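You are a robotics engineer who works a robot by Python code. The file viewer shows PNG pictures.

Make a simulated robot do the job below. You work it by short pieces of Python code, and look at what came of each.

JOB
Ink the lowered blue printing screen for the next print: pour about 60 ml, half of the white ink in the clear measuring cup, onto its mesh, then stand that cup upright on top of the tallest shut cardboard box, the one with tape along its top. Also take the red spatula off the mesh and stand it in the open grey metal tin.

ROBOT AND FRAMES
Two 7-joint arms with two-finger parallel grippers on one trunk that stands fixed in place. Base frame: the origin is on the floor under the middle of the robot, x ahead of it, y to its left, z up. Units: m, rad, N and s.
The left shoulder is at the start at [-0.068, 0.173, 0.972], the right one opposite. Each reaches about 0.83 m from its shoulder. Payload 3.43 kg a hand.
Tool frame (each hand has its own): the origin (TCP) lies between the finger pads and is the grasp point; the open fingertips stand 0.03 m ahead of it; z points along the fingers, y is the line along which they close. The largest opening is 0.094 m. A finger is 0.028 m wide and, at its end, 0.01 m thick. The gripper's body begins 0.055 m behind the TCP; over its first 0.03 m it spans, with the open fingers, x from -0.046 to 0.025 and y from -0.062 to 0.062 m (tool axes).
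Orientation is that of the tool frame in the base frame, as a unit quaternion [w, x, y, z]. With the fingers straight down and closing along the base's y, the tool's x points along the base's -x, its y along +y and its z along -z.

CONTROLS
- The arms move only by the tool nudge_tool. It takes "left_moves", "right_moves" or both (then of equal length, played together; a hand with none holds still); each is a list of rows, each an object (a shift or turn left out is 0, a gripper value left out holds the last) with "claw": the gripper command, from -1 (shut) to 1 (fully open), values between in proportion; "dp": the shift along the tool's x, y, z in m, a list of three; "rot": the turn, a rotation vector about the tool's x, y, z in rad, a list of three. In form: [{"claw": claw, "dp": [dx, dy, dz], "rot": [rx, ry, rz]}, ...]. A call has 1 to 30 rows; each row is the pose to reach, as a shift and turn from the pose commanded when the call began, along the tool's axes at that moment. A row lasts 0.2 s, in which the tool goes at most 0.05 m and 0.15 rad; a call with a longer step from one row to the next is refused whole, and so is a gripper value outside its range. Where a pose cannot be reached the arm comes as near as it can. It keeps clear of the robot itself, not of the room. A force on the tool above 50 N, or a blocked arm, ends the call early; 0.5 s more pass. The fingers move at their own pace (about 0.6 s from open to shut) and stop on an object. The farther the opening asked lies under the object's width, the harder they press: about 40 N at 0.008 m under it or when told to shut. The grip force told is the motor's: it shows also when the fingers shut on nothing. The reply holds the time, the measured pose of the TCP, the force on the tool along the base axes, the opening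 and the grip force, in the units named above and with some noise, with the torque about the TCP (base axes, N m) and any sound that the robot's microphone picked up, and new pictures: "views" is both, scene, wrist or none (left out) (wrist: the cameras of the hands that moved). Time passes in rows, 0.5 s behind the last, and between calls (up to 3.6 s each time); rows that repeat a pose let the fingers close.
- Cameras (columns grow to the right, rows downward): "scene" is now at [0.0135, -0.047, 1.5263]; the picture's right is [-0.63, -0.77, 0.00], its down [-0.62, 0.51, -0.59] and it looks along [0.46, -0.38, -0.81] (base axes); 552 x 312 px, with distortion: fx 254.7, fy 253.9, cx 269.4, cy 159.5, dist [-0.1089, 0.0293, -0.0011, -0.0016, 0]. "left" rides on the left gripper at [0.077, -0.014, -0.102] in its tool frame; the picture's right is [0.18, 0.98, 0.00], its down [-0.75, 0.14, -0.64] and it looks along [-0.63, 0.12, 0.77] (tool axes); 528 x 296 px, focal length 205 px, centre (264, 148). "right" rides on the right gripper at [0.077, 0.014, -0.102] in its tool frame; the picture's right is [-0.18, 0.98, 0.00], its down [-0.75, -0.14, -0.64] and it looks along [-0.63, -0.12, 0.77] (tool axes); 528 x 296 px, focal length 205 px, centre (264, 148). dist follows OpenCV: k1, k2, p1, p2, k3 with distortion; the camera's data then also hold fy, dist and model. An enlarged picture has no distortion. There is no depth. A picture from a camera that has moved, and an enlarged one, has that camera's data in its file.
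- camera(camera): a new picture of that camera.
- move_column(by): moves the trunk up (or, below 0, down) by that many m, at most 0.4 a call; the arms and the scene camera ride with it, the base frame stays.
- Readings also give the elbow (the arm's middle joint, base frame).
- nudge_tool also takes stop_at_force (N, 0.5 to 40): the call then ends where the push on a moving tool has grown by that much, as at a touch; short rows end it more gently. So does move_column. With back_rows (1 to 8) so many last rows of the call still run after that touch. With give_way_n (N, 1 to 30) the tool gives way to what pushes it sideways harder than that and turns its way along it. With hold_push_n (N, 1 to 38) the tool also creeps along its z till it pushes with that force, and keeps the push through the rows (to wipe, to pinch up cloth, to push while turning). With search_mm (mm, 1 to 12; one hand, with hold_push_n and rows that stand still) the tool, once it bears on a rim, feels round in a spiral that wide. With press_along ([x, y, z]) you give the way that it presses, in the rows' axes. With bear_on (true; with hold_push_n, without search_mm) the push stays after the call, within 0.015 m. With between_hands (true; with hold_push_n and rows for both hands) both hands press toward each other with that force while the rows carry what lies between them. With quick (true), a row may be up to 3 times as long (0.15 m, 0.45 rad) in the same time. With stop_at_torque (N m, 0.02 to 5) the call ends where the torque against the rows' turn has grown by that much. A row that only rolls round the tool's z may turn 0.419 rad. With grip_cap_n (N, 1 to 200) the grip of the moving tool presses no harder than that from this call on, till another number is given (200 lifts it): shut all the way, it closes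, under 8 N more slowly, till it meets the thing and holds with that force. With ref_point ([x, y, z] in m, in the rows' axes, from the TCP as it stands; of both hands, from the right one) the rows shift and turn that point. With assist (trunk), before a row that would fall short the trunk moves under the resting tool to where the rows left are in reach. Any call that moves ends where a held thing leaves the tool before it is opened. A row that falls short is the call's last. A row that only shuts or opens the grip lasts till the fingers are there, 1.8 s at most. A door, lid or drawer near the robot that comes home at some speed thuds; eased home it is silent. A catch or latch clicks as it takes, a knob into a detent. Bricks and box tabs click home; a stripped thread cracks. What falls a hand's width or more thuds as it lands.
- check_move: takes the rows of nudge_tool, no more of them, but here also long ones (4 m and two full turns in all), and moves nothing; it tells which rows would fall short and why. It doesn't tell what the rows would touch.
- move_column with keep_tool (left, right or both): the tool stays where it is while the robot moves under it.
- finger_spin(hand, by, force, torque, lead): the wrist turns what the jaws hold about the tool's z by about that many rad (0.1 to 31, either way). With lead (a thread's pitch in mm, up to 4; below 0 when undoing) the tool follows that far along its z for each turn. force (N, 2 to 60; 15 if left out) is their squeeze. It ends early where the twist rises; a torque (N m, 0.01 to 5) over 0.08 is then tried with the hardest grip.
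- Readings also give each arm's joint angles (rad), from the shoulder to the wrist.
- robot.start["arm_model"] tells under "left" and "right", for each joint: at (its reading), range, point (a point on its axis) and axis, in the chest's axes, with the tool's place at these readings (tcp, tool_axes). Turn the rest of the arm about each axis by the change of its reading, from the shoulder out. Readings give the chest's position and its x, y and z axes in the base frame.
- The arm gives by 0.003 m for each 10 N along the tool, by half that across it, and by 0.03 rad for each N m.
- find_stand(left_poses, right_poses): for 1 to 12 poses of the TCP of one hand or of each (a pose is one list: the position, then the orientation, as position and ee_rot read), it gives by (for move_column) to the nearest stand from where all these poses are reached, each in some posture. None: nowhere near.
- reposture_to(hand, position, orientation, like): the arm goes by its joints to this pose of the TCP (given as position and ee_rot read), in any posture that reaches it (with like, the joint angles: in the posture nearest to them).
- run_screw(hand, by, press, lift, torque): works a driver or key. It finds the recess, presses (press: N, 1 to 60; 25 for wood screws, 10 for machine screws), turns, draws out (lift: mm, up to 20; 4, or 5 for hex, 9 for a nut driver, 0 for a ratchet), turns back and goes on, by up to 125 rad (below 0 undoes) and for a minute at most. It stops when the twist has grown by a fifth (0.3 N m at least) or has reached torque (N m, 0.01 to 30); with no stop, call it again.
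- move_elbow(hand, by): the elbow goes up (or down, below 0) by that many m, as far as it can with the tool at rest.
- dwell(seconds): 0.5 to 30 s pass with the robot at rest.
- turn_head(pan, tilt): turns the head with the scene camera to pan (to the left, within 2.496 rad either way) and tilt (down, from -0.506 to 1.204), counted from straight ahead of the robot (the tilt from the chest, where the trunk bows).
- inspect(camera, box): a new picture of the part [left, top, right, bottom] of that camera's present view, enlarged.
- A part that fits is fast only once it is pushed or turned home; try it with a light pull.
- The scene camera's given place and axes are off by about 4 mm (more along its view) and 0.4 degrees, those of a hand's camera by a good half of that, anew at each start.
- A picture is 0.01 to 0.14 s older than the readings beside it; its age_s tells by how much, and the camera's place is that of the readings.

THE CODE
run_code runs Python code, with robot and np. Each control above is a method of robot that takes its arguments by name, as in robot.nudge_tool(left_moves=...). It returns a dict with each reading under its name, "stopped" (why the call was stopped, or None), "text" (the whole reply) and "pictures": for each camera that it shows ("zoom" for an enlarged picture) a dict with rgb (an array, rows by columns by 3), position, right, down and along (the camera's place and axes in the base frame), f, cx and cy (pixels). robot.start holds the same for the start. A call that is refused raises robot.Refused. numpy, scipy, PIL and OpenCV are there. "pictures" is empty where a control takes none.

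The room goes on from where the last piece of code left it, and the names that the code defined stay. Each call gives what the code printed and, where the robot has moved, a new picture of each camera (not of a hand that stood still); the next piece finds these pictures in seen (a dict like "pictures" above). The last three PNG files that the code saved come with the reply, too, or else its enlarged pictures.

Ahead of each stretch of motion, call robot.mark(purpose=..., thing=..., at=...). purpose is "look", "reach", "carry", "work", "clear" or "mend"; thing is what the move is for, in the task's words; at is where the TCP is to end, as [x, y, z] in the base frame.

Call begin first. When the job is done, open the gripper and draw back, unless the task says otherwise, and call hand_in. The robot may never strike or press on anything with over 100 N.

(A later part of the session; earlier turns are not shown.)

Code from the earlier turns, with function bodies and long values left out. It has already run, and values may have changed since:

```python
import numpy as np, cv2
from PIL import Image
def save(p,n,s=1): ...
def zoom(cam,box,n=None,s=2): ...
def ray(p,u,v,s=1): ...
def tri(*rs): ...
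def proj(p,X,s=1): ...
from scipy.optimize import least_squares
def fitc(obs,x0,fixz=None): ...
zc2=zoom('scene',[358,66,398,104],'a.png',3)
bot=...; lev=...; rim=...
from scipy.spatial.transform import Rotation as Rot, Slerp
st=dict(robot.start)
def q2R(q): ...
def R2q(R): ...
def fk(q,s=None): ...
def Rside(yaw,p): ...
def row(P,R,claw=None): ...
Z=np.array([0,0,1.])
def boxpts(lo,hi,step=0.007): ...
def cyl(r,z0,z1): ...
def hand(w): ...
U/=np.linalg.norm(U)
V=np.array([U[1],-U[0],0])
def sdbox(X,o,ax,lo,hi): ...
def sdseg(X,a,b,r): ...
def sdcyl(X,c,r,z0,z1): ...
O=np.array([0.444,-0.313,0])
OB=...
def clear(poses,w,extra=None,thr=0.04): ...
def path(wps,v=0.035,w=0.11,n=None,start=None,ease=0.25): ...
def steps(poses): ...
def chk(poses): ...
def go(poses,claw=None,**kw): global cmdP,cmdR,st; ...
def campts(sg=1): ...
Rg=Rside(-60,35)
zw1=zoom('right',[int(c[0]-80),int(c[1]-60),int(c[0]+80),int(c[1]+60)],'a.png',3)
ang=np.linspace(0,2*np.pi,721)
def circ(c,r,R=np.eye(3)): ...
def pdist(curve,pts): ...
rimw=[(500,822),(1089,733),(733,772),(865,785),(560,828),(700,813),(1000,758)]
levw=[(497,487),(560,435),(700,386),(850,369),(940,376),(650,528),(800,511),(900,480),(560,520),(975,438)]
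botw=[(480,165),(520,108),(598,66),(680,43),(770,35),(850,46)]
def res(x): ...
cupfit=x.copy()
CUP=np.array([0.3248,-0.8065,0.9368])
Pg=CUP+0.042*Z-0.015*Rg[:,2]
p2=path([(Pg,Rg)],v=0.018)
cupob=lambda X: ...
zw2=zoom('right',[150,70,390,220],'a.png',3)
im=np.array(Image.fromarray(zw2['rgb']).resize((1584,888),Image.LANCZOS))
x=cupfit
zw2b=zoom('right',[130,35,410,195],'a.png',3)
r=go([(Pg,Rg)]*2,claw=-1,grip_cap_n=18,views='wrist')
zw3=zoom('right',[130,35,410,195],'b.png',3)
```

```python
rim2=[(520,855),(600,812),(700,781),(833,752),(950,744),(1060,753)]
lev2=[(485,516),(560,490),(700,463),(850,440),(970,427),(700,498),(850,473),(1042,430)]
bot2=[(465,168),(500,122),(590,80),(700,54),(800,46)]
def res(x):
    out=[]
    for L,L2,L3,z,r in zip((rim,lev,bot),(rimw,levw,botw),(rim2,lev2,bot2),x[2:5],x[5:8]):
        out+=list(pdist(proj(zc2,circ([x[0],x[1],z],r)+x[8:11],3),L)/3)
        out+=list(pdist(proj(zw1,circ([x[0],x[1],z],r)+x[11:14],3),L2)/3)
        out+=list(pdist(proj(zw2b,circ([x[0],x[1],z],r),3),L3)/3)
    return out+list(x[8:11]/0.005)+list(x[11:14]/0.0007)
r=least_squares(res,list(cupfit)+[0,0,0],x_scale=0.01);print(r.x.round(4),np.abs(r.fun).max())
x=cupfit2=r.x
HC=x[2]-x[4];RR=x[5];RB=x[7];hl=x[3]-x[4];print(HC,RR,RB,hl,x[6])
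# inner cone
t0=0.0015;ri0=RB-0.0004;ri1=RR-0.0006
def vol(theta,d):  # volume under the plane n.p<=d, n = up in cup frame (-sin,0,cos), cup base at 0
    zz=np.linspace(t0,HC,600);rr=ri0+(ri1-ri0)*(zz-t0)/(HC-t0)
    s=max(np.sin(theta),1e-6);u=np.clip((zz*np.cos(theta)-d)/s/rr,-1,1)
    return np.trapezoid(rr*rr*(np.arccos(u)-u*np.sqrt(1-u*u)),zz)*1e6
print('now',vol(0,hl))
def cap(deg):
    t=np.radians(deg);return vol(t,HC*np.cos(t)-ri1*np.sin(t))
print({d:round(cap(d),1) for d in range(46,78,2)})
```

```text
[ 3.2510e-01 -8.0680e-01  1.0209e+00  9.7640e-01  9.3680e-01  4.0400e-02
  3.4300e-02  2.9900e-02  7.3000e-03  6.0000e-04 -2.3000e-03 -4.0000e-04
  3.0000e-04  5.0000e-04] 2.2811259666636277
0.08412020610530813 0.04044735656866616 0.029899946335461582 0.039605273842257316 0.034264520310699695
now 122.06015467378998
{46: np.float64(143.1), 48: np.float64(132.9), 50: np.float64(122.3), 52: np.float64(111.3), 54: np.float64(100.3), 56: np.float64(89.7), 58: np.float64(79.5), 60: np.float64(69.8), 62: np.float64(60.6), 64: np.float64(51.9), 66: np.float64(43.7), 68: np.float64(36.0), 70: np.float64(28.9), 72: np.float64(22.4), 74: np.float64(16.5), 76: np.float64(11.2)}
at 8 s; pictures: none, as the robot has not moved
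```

```python
CUPb=np.array([0.3248,-0.8065,0.9368])
h0=np.array([np.cos(np.radians(-60)),np.sin(np.radians(-60)),0]);l0=np.cross(Z,h0)
# cup frame (h,l,a) in tool frame
Rc_t=Rg.T@np.stack([h0,l0,Z],1); pc_t=Rg.T@(CUPb-Pg)
cup_pts=np.array([[ (RB+(RR-RB)*z/HC)*np.cos(a),(RB+(RR-RB)*z/HC)*np.sin(a),z] for a in np.linspace(0,6.283,40) for z in np.linspace(0,HC,10)])@Rc_t.T+pc_t
def uv(u,v,z): return O+u*U+v*V+z*Z
def pourpose(deg,lip,psi=15,dyaw=0,side=-1):
    ps=np.radians(psi);dc=np.array([np.sin(ps),side*np.cos(ps),0])
    d=dc[0]*h0+dc[1]*l0
    R=Rot.from_rotvec(Z*np.radians(dyaw)).as_matrix()@Rot.from_rotvec(np.cross(Z,d)*np.radians(deg)).as_matrix()@Rg
    lt=Rc_t@(dc*RR+HC*Z)+pc_t
    return np.array(lip)-R@lt,R
for psi in (15,25):
 for dy in (-15,-25,-35):
  for u_,zl in ((-0.345,0.985),(-0.355,0.99)):
    ps=[pourpose(d,uv(u_,0.385,zl+(62-d)*0.0012),psi,dy) for d in (48,55,62,68)]
    zt_=ps[2][1][:,2]
    print(psi,dy,u_,'tool az,pitch',np.degrees([np.arctan2(zt_[1],zt_[0]),np.arcsin(-zt_[2])]).round(),clear(ps,0.074,dict(cup=cup_pts),0.03))
```

```text
15 -15 -0.345 tool az,pitch [-33.  27.] {('fing', 'mesh'): (0.012, 3), ('cup', 'mesh'): (0.018, 0), ('cup', 'sq'): (0.022, 0), ('body', 'rod'): (0.003, 3), ('wrist', 'rod'): (0.02, 3)}
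15 -15 -0.355 tool az,pitch [-33.  27.] {('fing', 'mesh'): (0.017, 3), ('cup', 'mesh'): (0.023, 0), ('cup', 'sq'): (0.025, 0), ('body', 'rod'): (-0.0, 3), ('wrist', 'rod'): (0.018, 3)}
15 -25 -0.345 tool az,pitch [-43.  27.] {('fing', 'mesh'): (0.012, 3), ('cup', 'mesh'): (0.018, 0), ('body', 'rod'): (0.022, 3)}
15 -25 -0.355 tool az,pitch [-43.  27.] {('fing', 'mesh'): (0.017, 3), ('cup', 'mesh'): (0.023, 0), ('body', 'rod'): (0.014, 3)}
15 -35 -0.345 tool az,pitch [-53.  27.] {('fing', 'mesh'): (0.012, 3), ('cup', 'mesh'): (0.018, 0)}
15 -35 -0.355 tool az,pitch [-53.  27.] {('fing', 'mesh'): (0.017, 3), ('cup', 'mesh'): (0.023, 0)}
25 -15 -0.345 tool az,pitch [-25.  35.] {('fing', 'mesh'): (0.014, 3), ('cup', 'mesh'): (0.018, 0), ('cup', 'sq'): (0.012, 1), ('body', 'rod'): (0.008, 3), ('wrist', 'rod'): (0.029, 3)}
25 -15 -0.355 tool az,pitch [-25.  35.] {('fing', 'mesh'): (0.019, 3), ('cup', 'mesh'): (0.023, 0), ('cup', 'sq'): (0.019, 3), ('body', 'rod'): (0.005, 3)}
25 -25 -0.345 tool az,pitch [-35.  35.] {('fing', 'mesh'): (0.014, 3), ('cup', 'mesh'): (0.018, 0), ('cup', 'sq'): (0.022, 0), ('body', 'rod'): (0.02, 3)}
25 -25 -0.355 tool az,pitch [-35.  35.] {('fing', 'mesh'): (0.019, 3), ('cup', 'mesh'): (0.023, 0), ('cup', 'sq'): (0.025, 0), ('body', 'rod'): (0.016, 3)}
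25 -35 -0.345 tool az,pitch [-45.  35.] {('fing', 'mesh'): (0.014, 3), ('cup', 'mesh'): (0.018, 0)}
25 -35 -0.355 tool az,pitch [-45.  35.] {('fing', 'mesh'): (0.019, 3), ('cup', 'mesh'): (0.023, 0)}
at 8 s; pictures: none, as the robot has not moved
```

```python
def PP(d): return pourpose(d,uv(-0.35,0.385,0.998+(62-d)*0.0012),18,-38)
P45,R45=PP(45)
Rm=Slerp([0,1],Rot.from_matrix([Rg,R45]))
p3=path([(Pg+0.022*Z,Rg),(0.5*(Pg+P45)*[1,1,0]+Z*1.028,Rm(0.5).as_matrix()),(P45,R45)],v=0.012,w=0.085,ease=0.2)
print(P45,PP(62)[0])
print(clear(p3[5:],0.074,dict(cup=cup_pts),0.035));chk(p3+[PP(55),PP(62),PP(68)])
print([round(float((cup_pts@R.T+P)[:,2].min()-CUPb[2]),3) for P,R in p3])
c=clear(p3[5:],0.074,dict(cup=cup_pts),0.012)
if not c:
    robot.mark(purpose='carry',thing='clear measuring cup',at=P45.tolist())
    r=go(p3,views='both')
    zw4=zoom('right',[130,35,410,195],'a.png',3)
```

```text
[ 0.33475808 -0.78660213  1.02598568] [ 0.33020785 -0.78740446  1.02133036]
{('cup', 'mesh'): (0.031, 11), ('fing', 'mesh'): (0.034, 11)}
(21, np.float64(0.01), 0.175) every row is in reach
[0.001, 0.006, 0.016, 0.023, 0.027, 0.03, 0.032, 0.032, 0.033, 0.032, 0.032, 0.031, 0.031, 0.03, 0.03, 0.03, 0.03, 0.03]
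clock: 11.5
right_position: [0.3329, -0.7857, 1.023]
right_ee_rot: [0.453, 0.769, 0.449, -0.03]
right_force: [0.5, -0.1, -2.4]
right_moment: [0.02, 0.03, 0.02]
right_width: 0.0733
right_gripper_force: 15.2
right_joint angles: [0.813, 0.494, -0.138, 0.85, -0.274, 0.503, 1.304]
right_elbow: [0.0859, -0.3931, 1.153]
right joints allow a turn about the tool's z of: [2.094, -4.712]
trunk travel left (down, up): [-0.251, 0.085]
chest position: [-0.0969, -0.0004, 0.9755]
chest axes: [[0.9866, 0.0001, -0.1632], [0.0, 1.0, 0.0002], [0.1632, -0.0002, 0.9866]]
head pan, tilt: [-0.688, 0.939]
err [-0.0019  0.0009 -0.003 ] [0.0028 0.0022 0.0053]
at 12 s; pictures: scene, right, a.png
```

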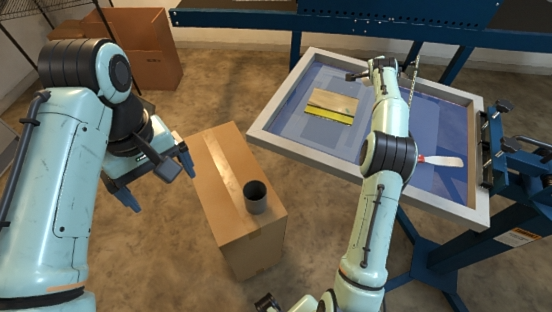

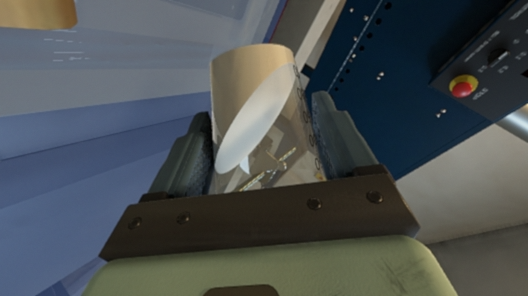

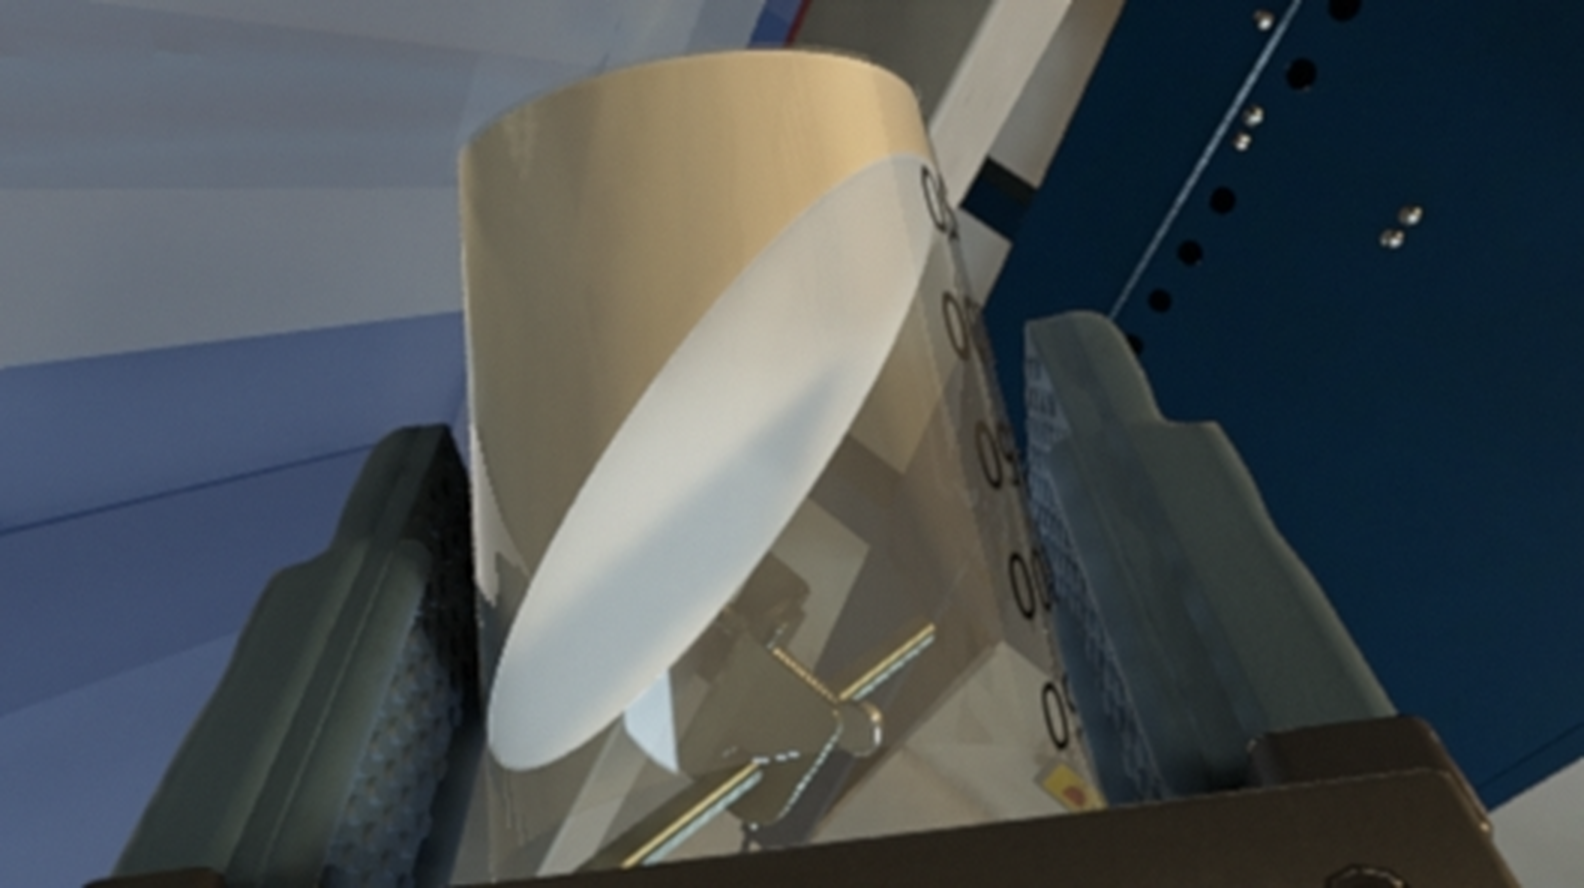

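```python
def camR(p): return np.stack([p['right'],p['down'],p['along']],1)
Rc0=np.stack([h0,l0,Z],1)
def ring(z,sq,r=None):
    z=np.broadcast_to(z,ang.shape);r=(ri0+(ri1-ri0)*(z-t0)/(HC-t0)) if r is None else r
    return np.stack([r*np.cos(ang)*sq[0],r*np.sin(ang)*sq[1],z],1)
rim3=[(520,852),(600,808),(700,776),(820,752),(930,744),(1030,753)]
lev3=[(480,514),(560,488),(700,463),(850,440),(960,428),(700,497),(850,471),(1010,434)]
bot3=[(459,165),(500,116),(585,77),(680,54),(790,46)]
def res(x):
    o=[]
    for L,z,r in ((rim3,HC,RR),(lev3,hl,None),(bot3,0,RB)):
        o+=list(pdist(proj(zw3,ring(z,x[3:5],r)@Rc0.T+x[:3],3),L)/3)
    return o+list((x[:3]-cupfit2[[0,1,4]])/0.001)
r=least_squares(res,list(CUPb)+[1,1],x_scale=[.01,.01,.01,.1,.1]);print(r.x.round(4),np.abs(r.fun).max())
SQ=r.x[3:5];Rc_c=camR(zw3).T@Rc0;pc_c=camR(zw3).T@(r.x[:3]-zw3['position'])
def measure(z,pts,name='a.png',s=3):
    Rc=camR(z)@Rc_c;pc=camR(z)@pc_c+z['position'];n=Rc.T@Z;n/=np.linalg.norm(n)
    k=(ri1-ri0)/(HC-t0);r0=ri0-k*t0
    def curve(d):
        e=n[0]*np.cos(ang)+n[1]*np.sin(ang)
        zz=(d-r0*e)/(n[2]+k*e)
        C=ring(zz,[1,1])
        m=C[:,2]<t0
        g=np.array([n[0],n[1],0])/np.hypot(n[0],n[1])**2
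        if m.any(): C[m]+=np.outer(t0-C[m,2],Z-g*n[2])
        return proj(z,(C*[SQ[0],SQ[1],1])@Rc.T+pc,s)
    th=np.arccos(n[2])
    ds=np.arange(-0.03,0.05,0.001);d0=ds[np.argmin([np.sum(pdist(curve(d),pts)**2) for d in ds])]
    r=least_squares(lambda d:pdist(curve(d[0]),pts),[d0],x_scale=0.001)
    im=np.array(Image.fromarray(z['rgb']).resize((528*s,296*s),Image.LANCZOS))
    for u,v in list(curve(r.x[0])[::6])+list(proj(z,ring(0,SQ,RB)@Rc.T+pc,s)[::8])+list(proj(z,ring(HC,SQ,RR)@Rc.T+pc,s)[::8]): cv2.circle(im,(int(u),int(v)),1,(255,0,0),-1)
    save(im,name)
    print('tilt',np.degrees(th).round(1),'vol',round(vol(th,r.x[0]),1),'head over lip mm',round(1000*(r.x[0]-(HC*np.cos(th)-ri1*np.sin(th))),2),'res',r.fun.round(1))
measure(zw4,[(850,178),(750,266),(650,385),(560,528),(500,665),(520,769),(625,710),(735,597),(850,430),(920,270)])
```

```text
[ 0.3241 -0.8076  0.9369  0.9963  0.9631] 1.0409454515937682
tilt 44.8 vol 120.0 head over lip mm -5.41 res [-11.5  -6.8  -1.3   1.4   3.6  -5.9  -7.2  -2.7  -1.3  -6.8]
at 12 s; pictures: a.png
```

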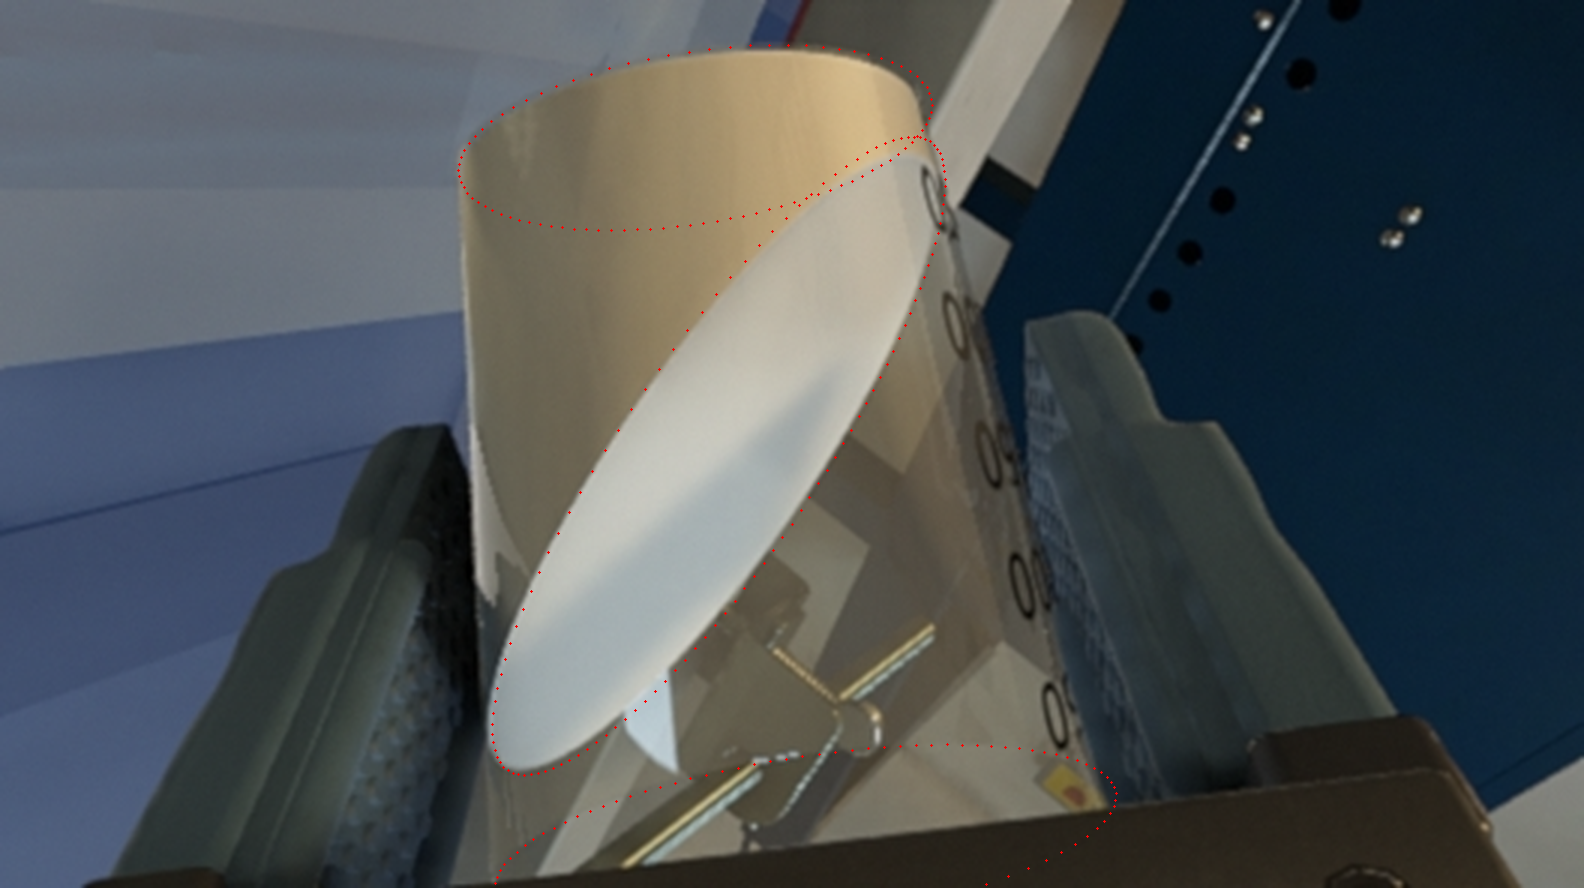

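```python
degs=list(np.linspace(45,60,13)[1:])+[60.7,61]+[61]*5
p4=[PP(d) for d in degs]
robot.mark(purpose='work',thing='white ink poured from the clear measuring cup onto the mesh',at=p4[-1][0].tolist())
r=go(p4,views='both')
zw5=zoom('right',[130,35,410,195],'a.png',3)
zs5=zoom('scene',[330,50,440,140],'b.png',2)
```

```text
clock: 15.4
right_position: [0.3295, -0.7872, 1.0218]
right_ee_rot: [0.491, 0.779, 0.38, 0.085]
right_force: [-0.2, -0.4, -1.8]
right_mean force: [0.04, 0.14, -1.37]
right_moment: [0.01, 0.0, 0.01]
right_width: 0.0732
right_gripper_force: 15.1
right_joint angles: [0.993, 0.428, 0.066, 1.03, -0.056, 0.26, 1.239]
right_elbow: [0.0583, -0.3987, 1.1681]
right joints allow a turn about the tool's z of: [2.443, -4.887]
trunk travel left (down, up): [-0.251, 0.085]
chest position: [-0.0968, -0.0003, 0.9755]
chest axes: [[0.9866, 0.0, -0.1632], [0.0, 1.0, 0.0001], [0.1632, -0.0001, 0.9866]]
head pan, tilt: [-0.688, 0.939]
err [-0.0011  0.0001  0.0002] [ 0.0039  0.0019 -0.0024]
at 16 s; pictures: scene, right, a.png, b.png
```

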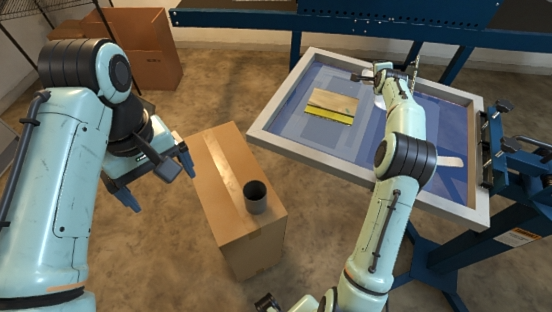

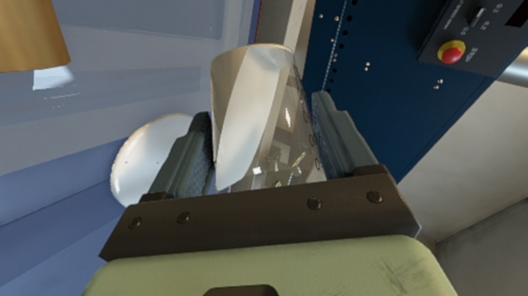

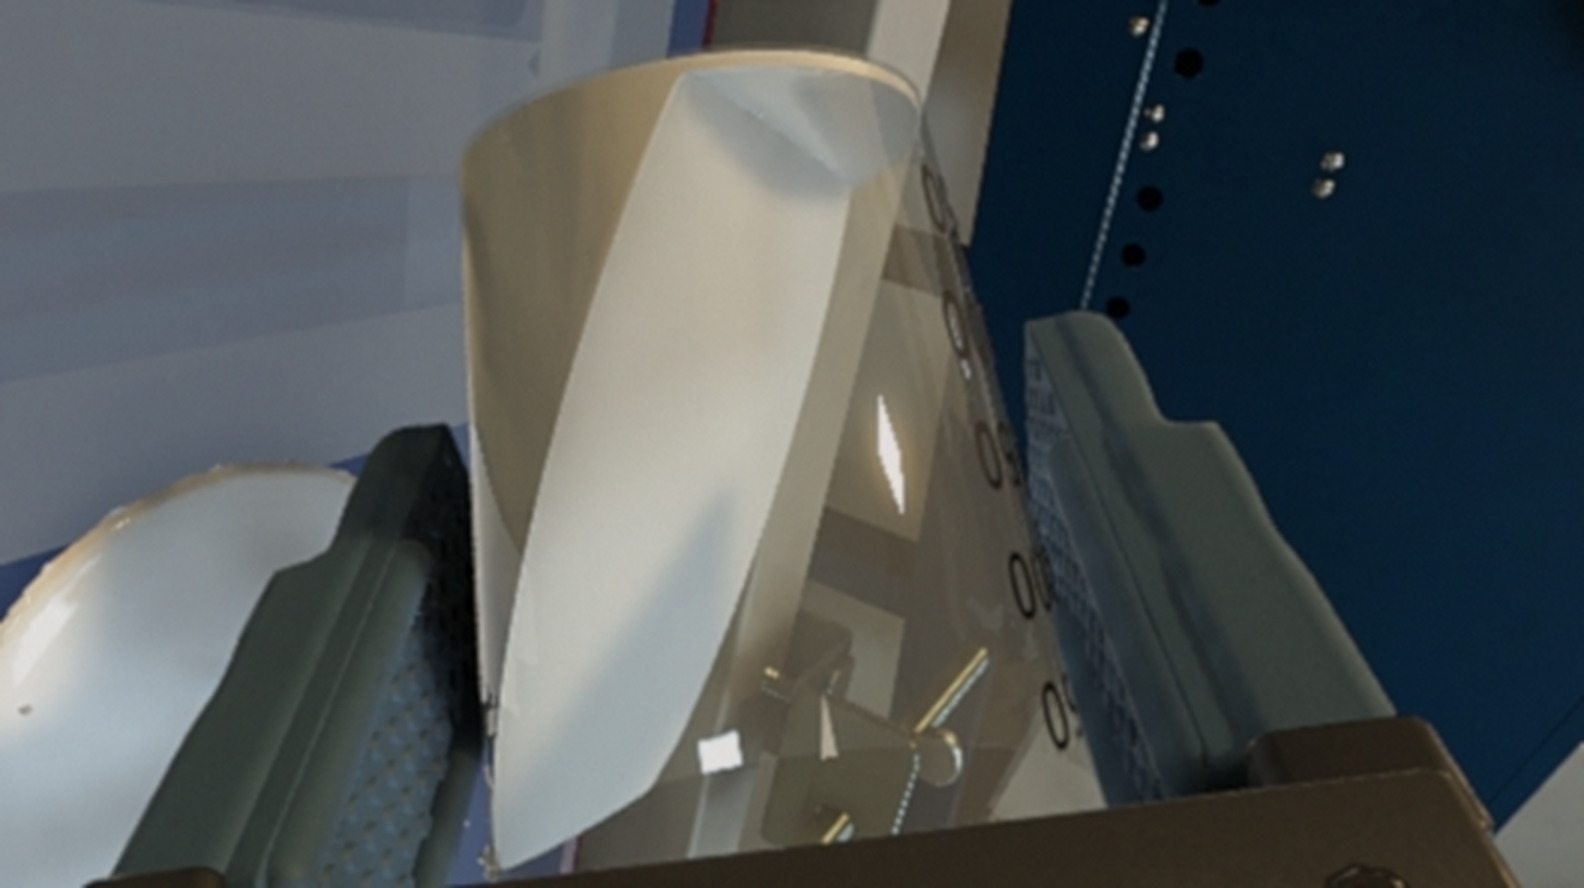

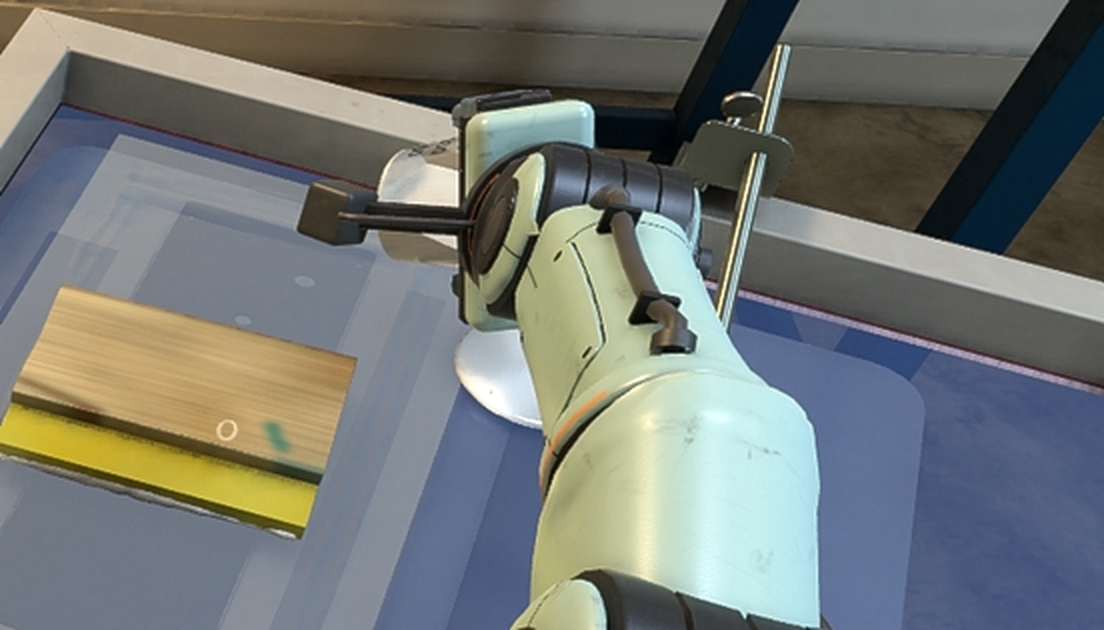

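```python
measure(zw5,[(680,78),(630,192),(580,340),(540,485),(510,625),(850,195),(825,320),(790,450),(745,585),(690,720)],'a.png')
zw6=zoom('right',[130,35,410,195],'b.png',3)
```

```text
tilt 60.8 vol 90.0 head over lip mm 4.42 res [-2.5 -2.5 -1.4  0.1  2.3 -3.7 -0.9  0.4  1.   1.9]
at 20 s; pictures: a.png, b.png
```

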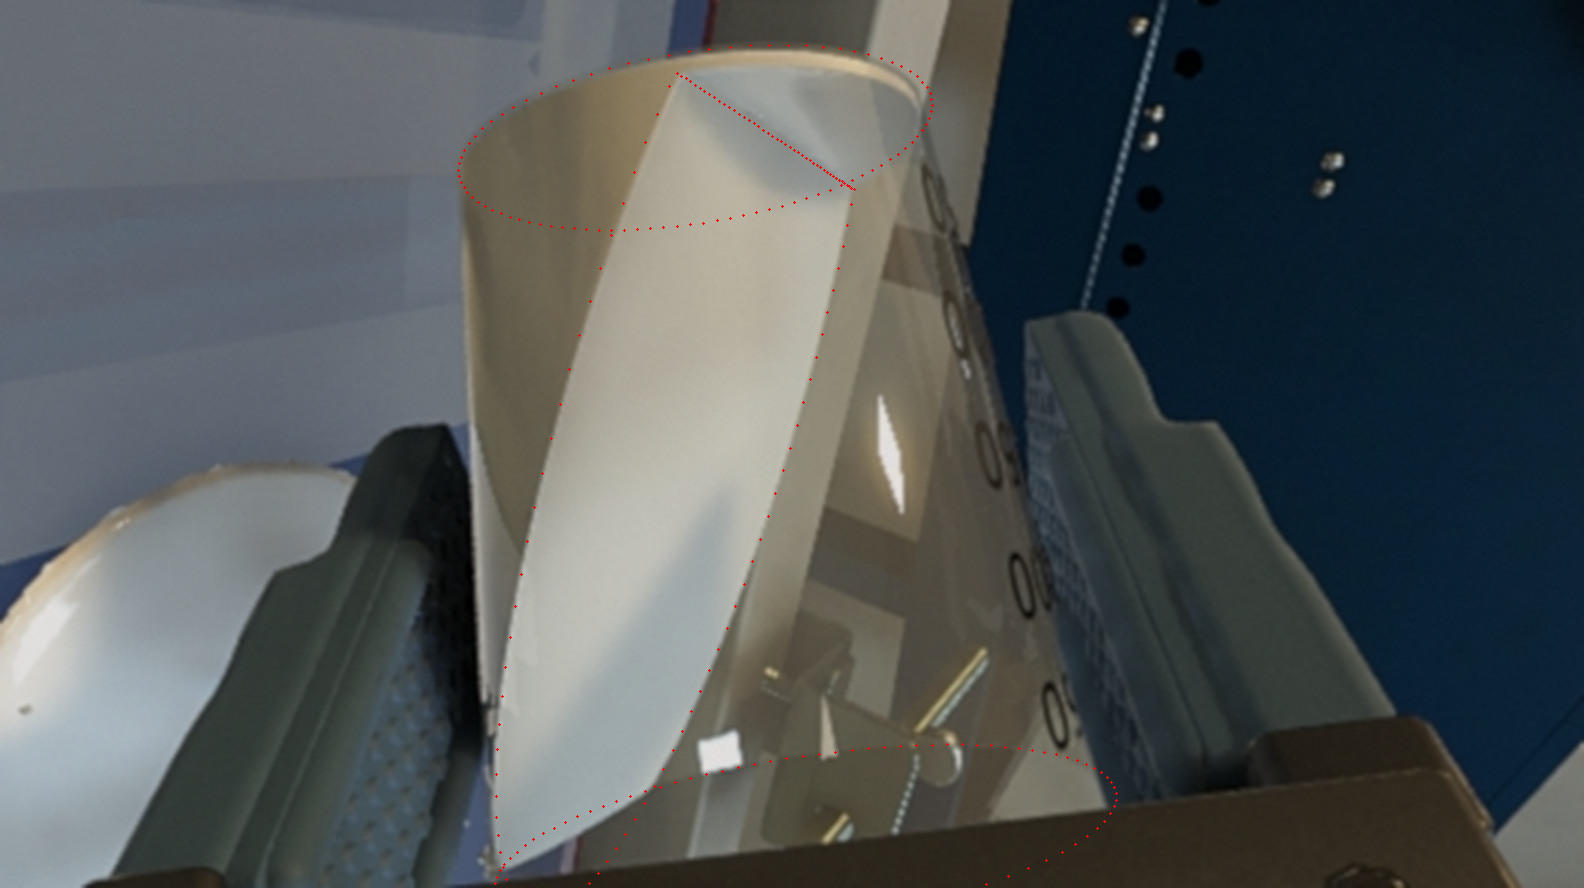

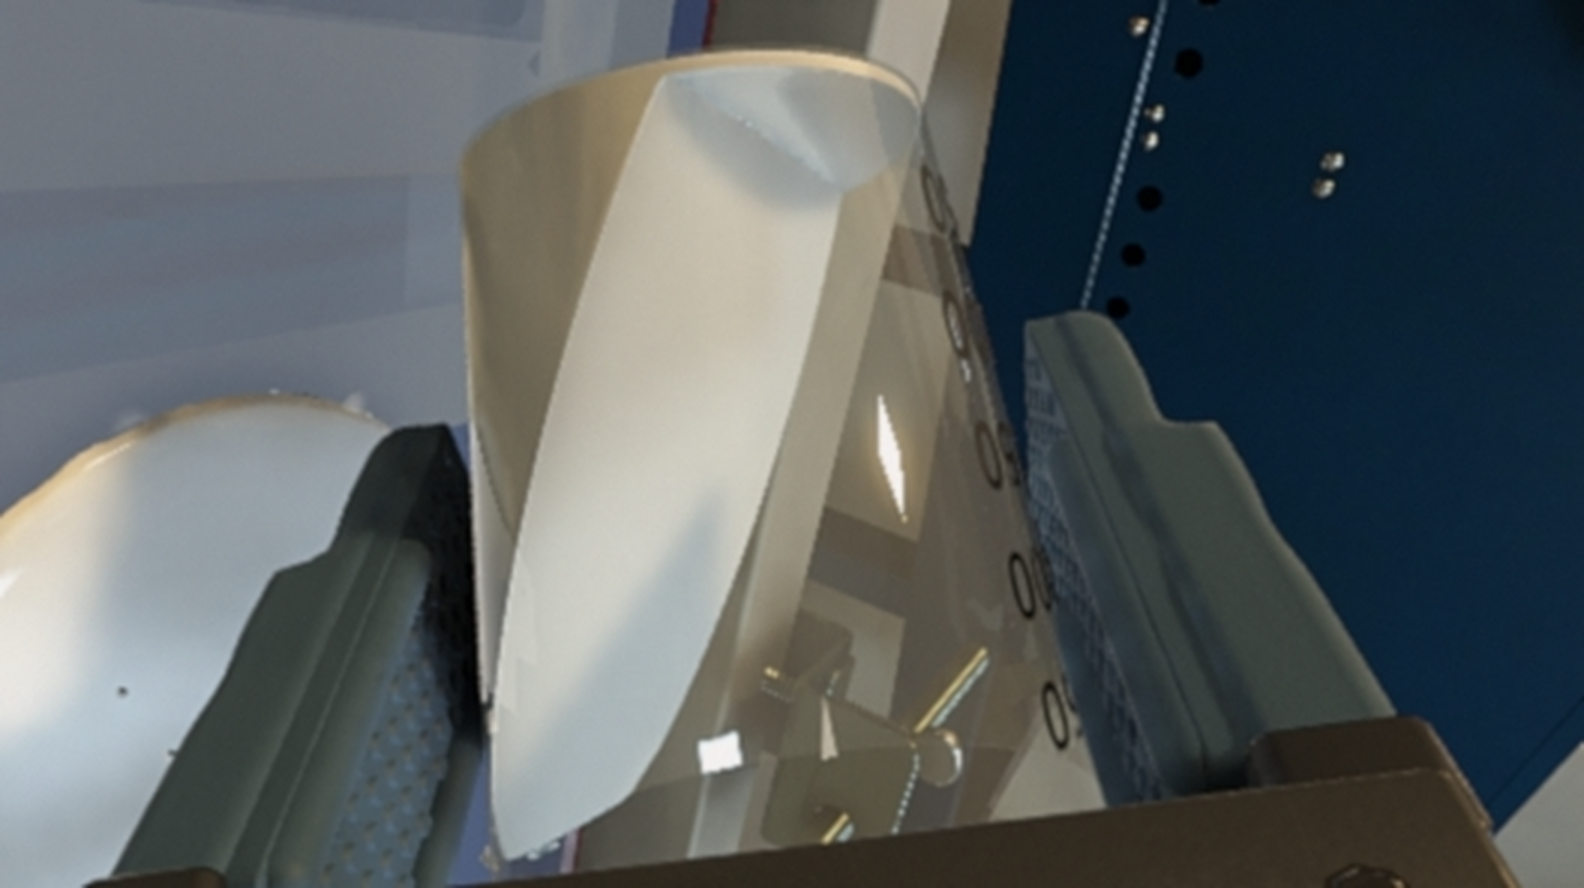

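```python
from scipy.ndimage import map_coordinates, gaussian_filter
def auto(z,lo=30,hi=130):
    Rc=camR(z)@Rc_c;pc=camR(z)@pc_c+z['position'];n=Rc.T@Z;n/=np.linalg.norm(n)
    k=(ri1-ri0)/(HC-t0);r0=ri0-k*t0;th=np.arccos(n[2])
    G=gaussian_filter(z['rgb'].astype(float)[:,:,2],0.7)
    e=n[0]*np.cos(ang)+n[1]*np.sin(ang)
    best=[]
    for d in np.arange(-0.03,0.045,0.0001):
        v=vol(th,d)
        if v<lo or v>hi: continue
        zz=(d-r0*e)/(n[2]+k*e);C=proj(z,(ring(zz,SQ))@Rc.T+pc)
        m=(zz>0.006)&(zz<0.06)
        T=np.gradient(C,axis=0);L=np.linalg.norm(T,axis=1);N=np.stack([-T[:,1],T[:,0]],1)/L[:,None]
        if ((C.mean(0)-C)*N).sum()<0:N=-N
        a=C+1.5*N;b=C-1.5*N
        g=map_coordinates(G,a[:,::-1].T,order=1)-map_coordinates(G,b[:,::-1].T,order=1)
        best.append(((g*L)[m].sum()/L[m].sum(),v,1000*(d-(HC*np.cos(th)-ri1*np.sin(th)))))
    s,v,h=max(best);return dict(tilt=round(float(np.degrees(th)),1),vol=round(float(v),1),head=round(float(h),2),score=round(float(s),1))
zw7=robot.inspect(camera='right',box=[130,35,410,195]);print(zw7.get('clock'),zw7['text']);zw7=zw7['pictures']['zoom']
for z in (zw4,zw5,zw6,zw7): print(auto(z))
measure(zw6,[(662,80),(612,190),(565,335),(528,480),(502,620),(840,198),(815,320),(778,450),(732,585),(678,715)],'a.png')
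save(zw7,'b.png',3)
```

```text
None 1.85 times; it has an f, cx and cy of its own
{'tilt': 44.8, 'vol': 117.2, 'head': -5.95, 'score': 47.5}
{'tilt': 60.8, 'vol': 89.2, 'head': 4.28, 'score': 51.3}
{'tilt': 60.8, 'vol': 80.4, 'head': 2.69, 'score': 59.4}
{'tilt': 60.8, 'vol': 79.3, 'head': 2.49, 'score': 57.8}
tilt 60.8 vol 80.2 head over lip mm 2.66 res [ 0.6 -0.6  1.   2.1  3.2 -2.9  0.1  0.4  1.4  3.3]
at 24 s; pictures: a.png, b.png
```

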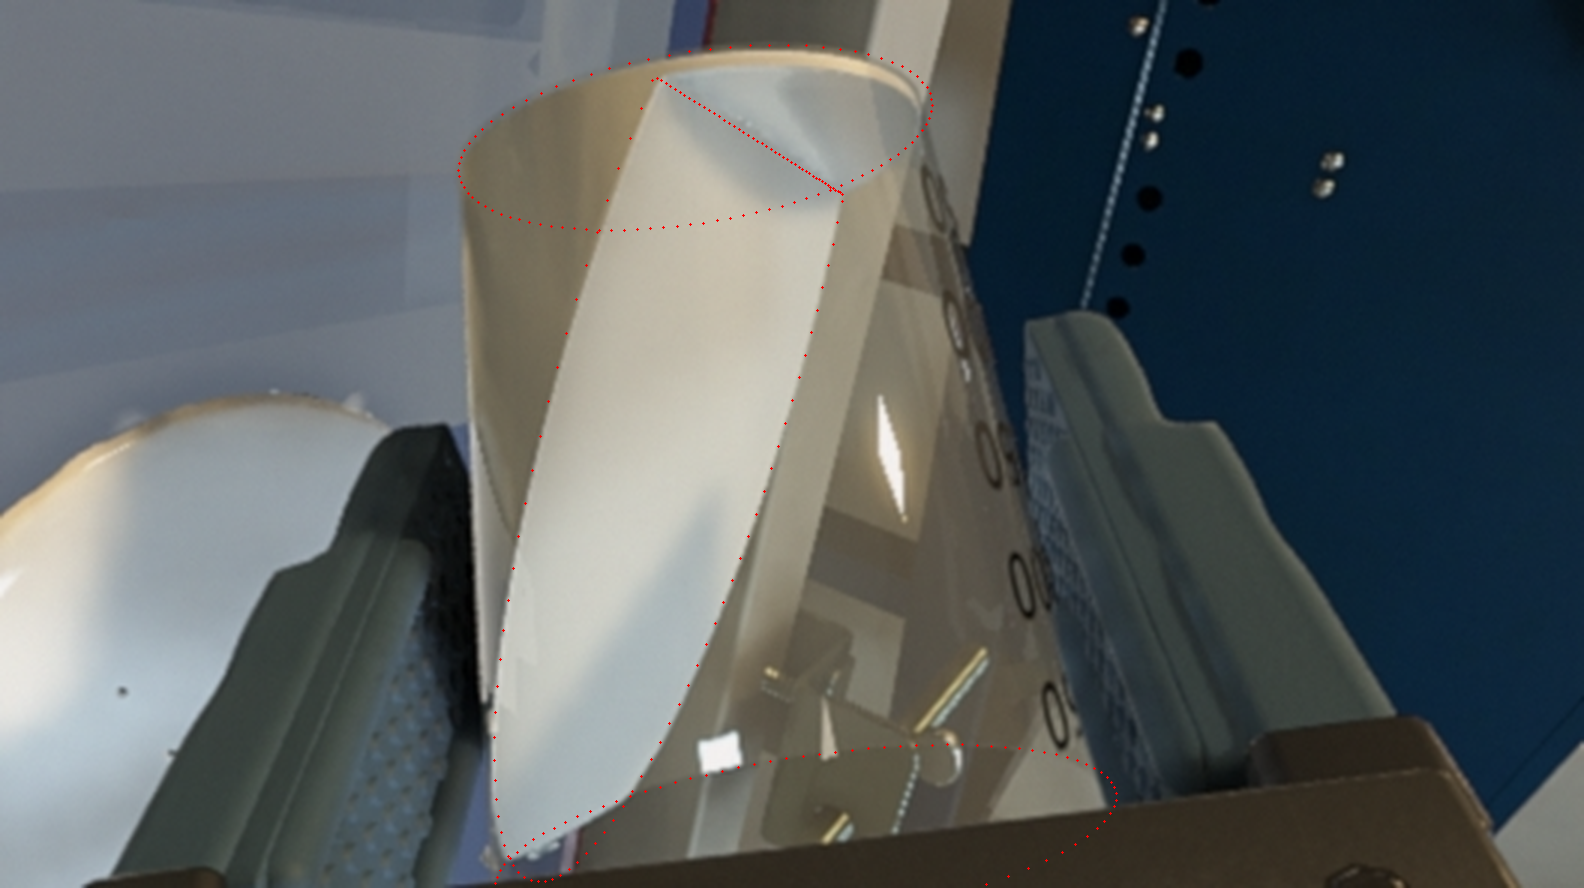

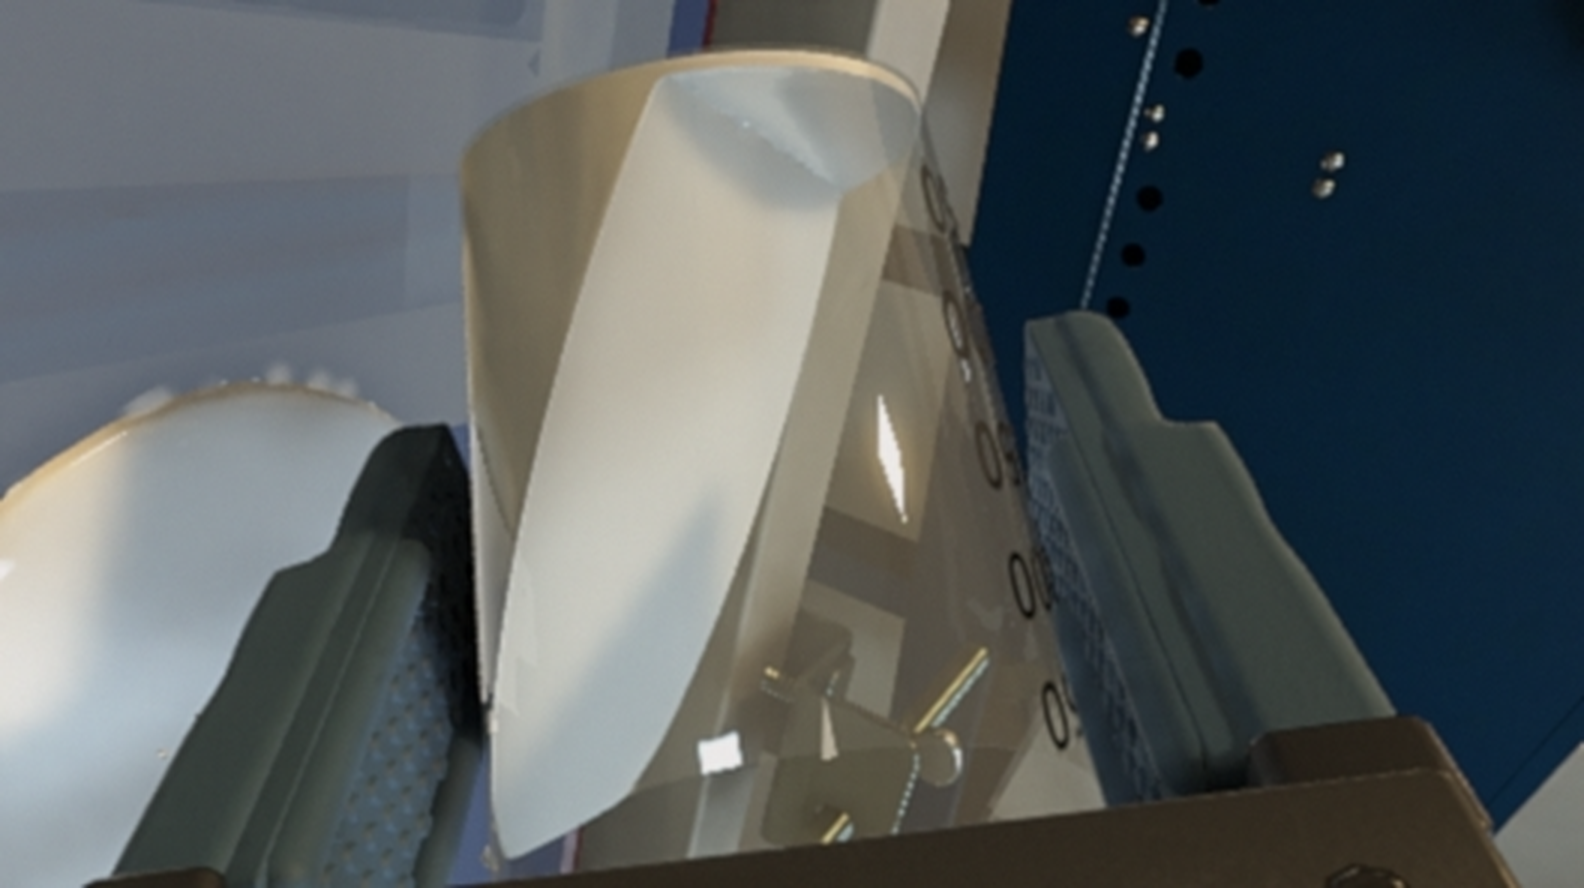

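```python
Pup=uv(-0.335,0.36,1.05);Rup=Rside(-58,35)
p6=path([PP(45),(Pup,Rup)],v=0.012,w=0.09,start=PP(66),ease=0.2)
print(clear(p6,0.074,dict(cup=cup_pts),0.03),len(p6))
p5=[PP(d) for d in (62,63.2,64.4,65.4,66,66,66,66,66,66)]
robot.mark(purpose='work',thing='white ink poured from the clear measuring cup onto the mesh',at=p5[-1][0].tolist())
r=go(p5)
for i in range(8):
    a=auto(robot.inspect(camera='right',box=[130,35,410,195])['pictures']['zoom'],45,85);print(a)
    if a['vol']<=60.5:break
    robot.dwell(seconds=0.6)
robot.mark(purpose='work',thing='clear measuring cup, righted to end the pour',at=Pup.tolist())
r=go(p6,views='both')
zw8=zoom('right',[130,35,410,195],'a.png',3)
zs5=zoom('scene',[330,50,440,140],'b.png',2)
```

```text
{('fing', 'mesh'): (0.026, 0)} 20
clock: 26.5
right_position: [0.3286, -0.7874, 1.0193]
right_ee_rot: [0.5, 0.78, 0.357, 0.12]
right_force: [-0.3, -0.8, -1.0]
right_mean force: [0.13, -0.07, -1.13]
right_moment: [0.02, 0.02, -0.03]
right_width: 0.0731
right_gripper_force: 16.1
right_joint angles: [1.096, 0.424, 0.195, 1.072, 0.024, 0.197, 1.178]
right_elbow: [0.0454, -0.4035, 1.1714]
right joints allow a turn about the tool's z of: [2.618, -5.061]
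trunk travel left (down, up): [-0.251, 0.085]
chest position: [-0.0968, -0.0003, 0.9755]
chest axes: [[0.9866, 0.0, -0.1632], [0.0, 1.0, 0.0001], [0.1632, -0.0001, 0.9866]]
head pan, tilt: [-0.688, 0.939]
err [ 0.0001  0.0003 -0.0007] [ 0.0065  0.0041 -0.0057]
{'tilt': 65.8, 'vol': 64.9, 'head': 4.18, 'score': 71.1}
{'tilt': 65.7, 'vol': 61.3, 'head': 3.48, 'score': 63.0}
{'tilt': 65.8, 'vol': 59.8, 'head': 3.18, 'score': 70.4}
clock: 33.3
right_position: [0.2866, -0.7779, 1.0496]
right_ee_rot: [0.403, 0.432, 0.776, -0.222]
right_force: [0.4, -0.1, -0.8]
right_moment: [0.02, 0.02, 0.01]
right_width: 0.0731
right_gripper_force: 15.0
right_joint angles: [1.148, 0.323, 0.23, 1.084, -0.222, 0.408, 0.103]
right_elbow: [0.0328, -0.3844, 1.1935]
right joints allow a turn about the tool's z of: [3.665, -3.491]
trunk travel left (down, up): [-0.251, 0.085]
chest position: [-0.0968, -0.0003, 0.9755]
chest axes: [[0.9866, 0.0, -0.1633], [0.0, 1.0, 0.0001], [0.1633, -0.0001, 0.9866]]
head pan, tilt: [-0.688, 0.939]
err [ 0.0005  0.0008 -0.0004] [ 0.0053 -0.001  -0.0018]
at 33 s; pictures: scene, right, a.png, b.png
```

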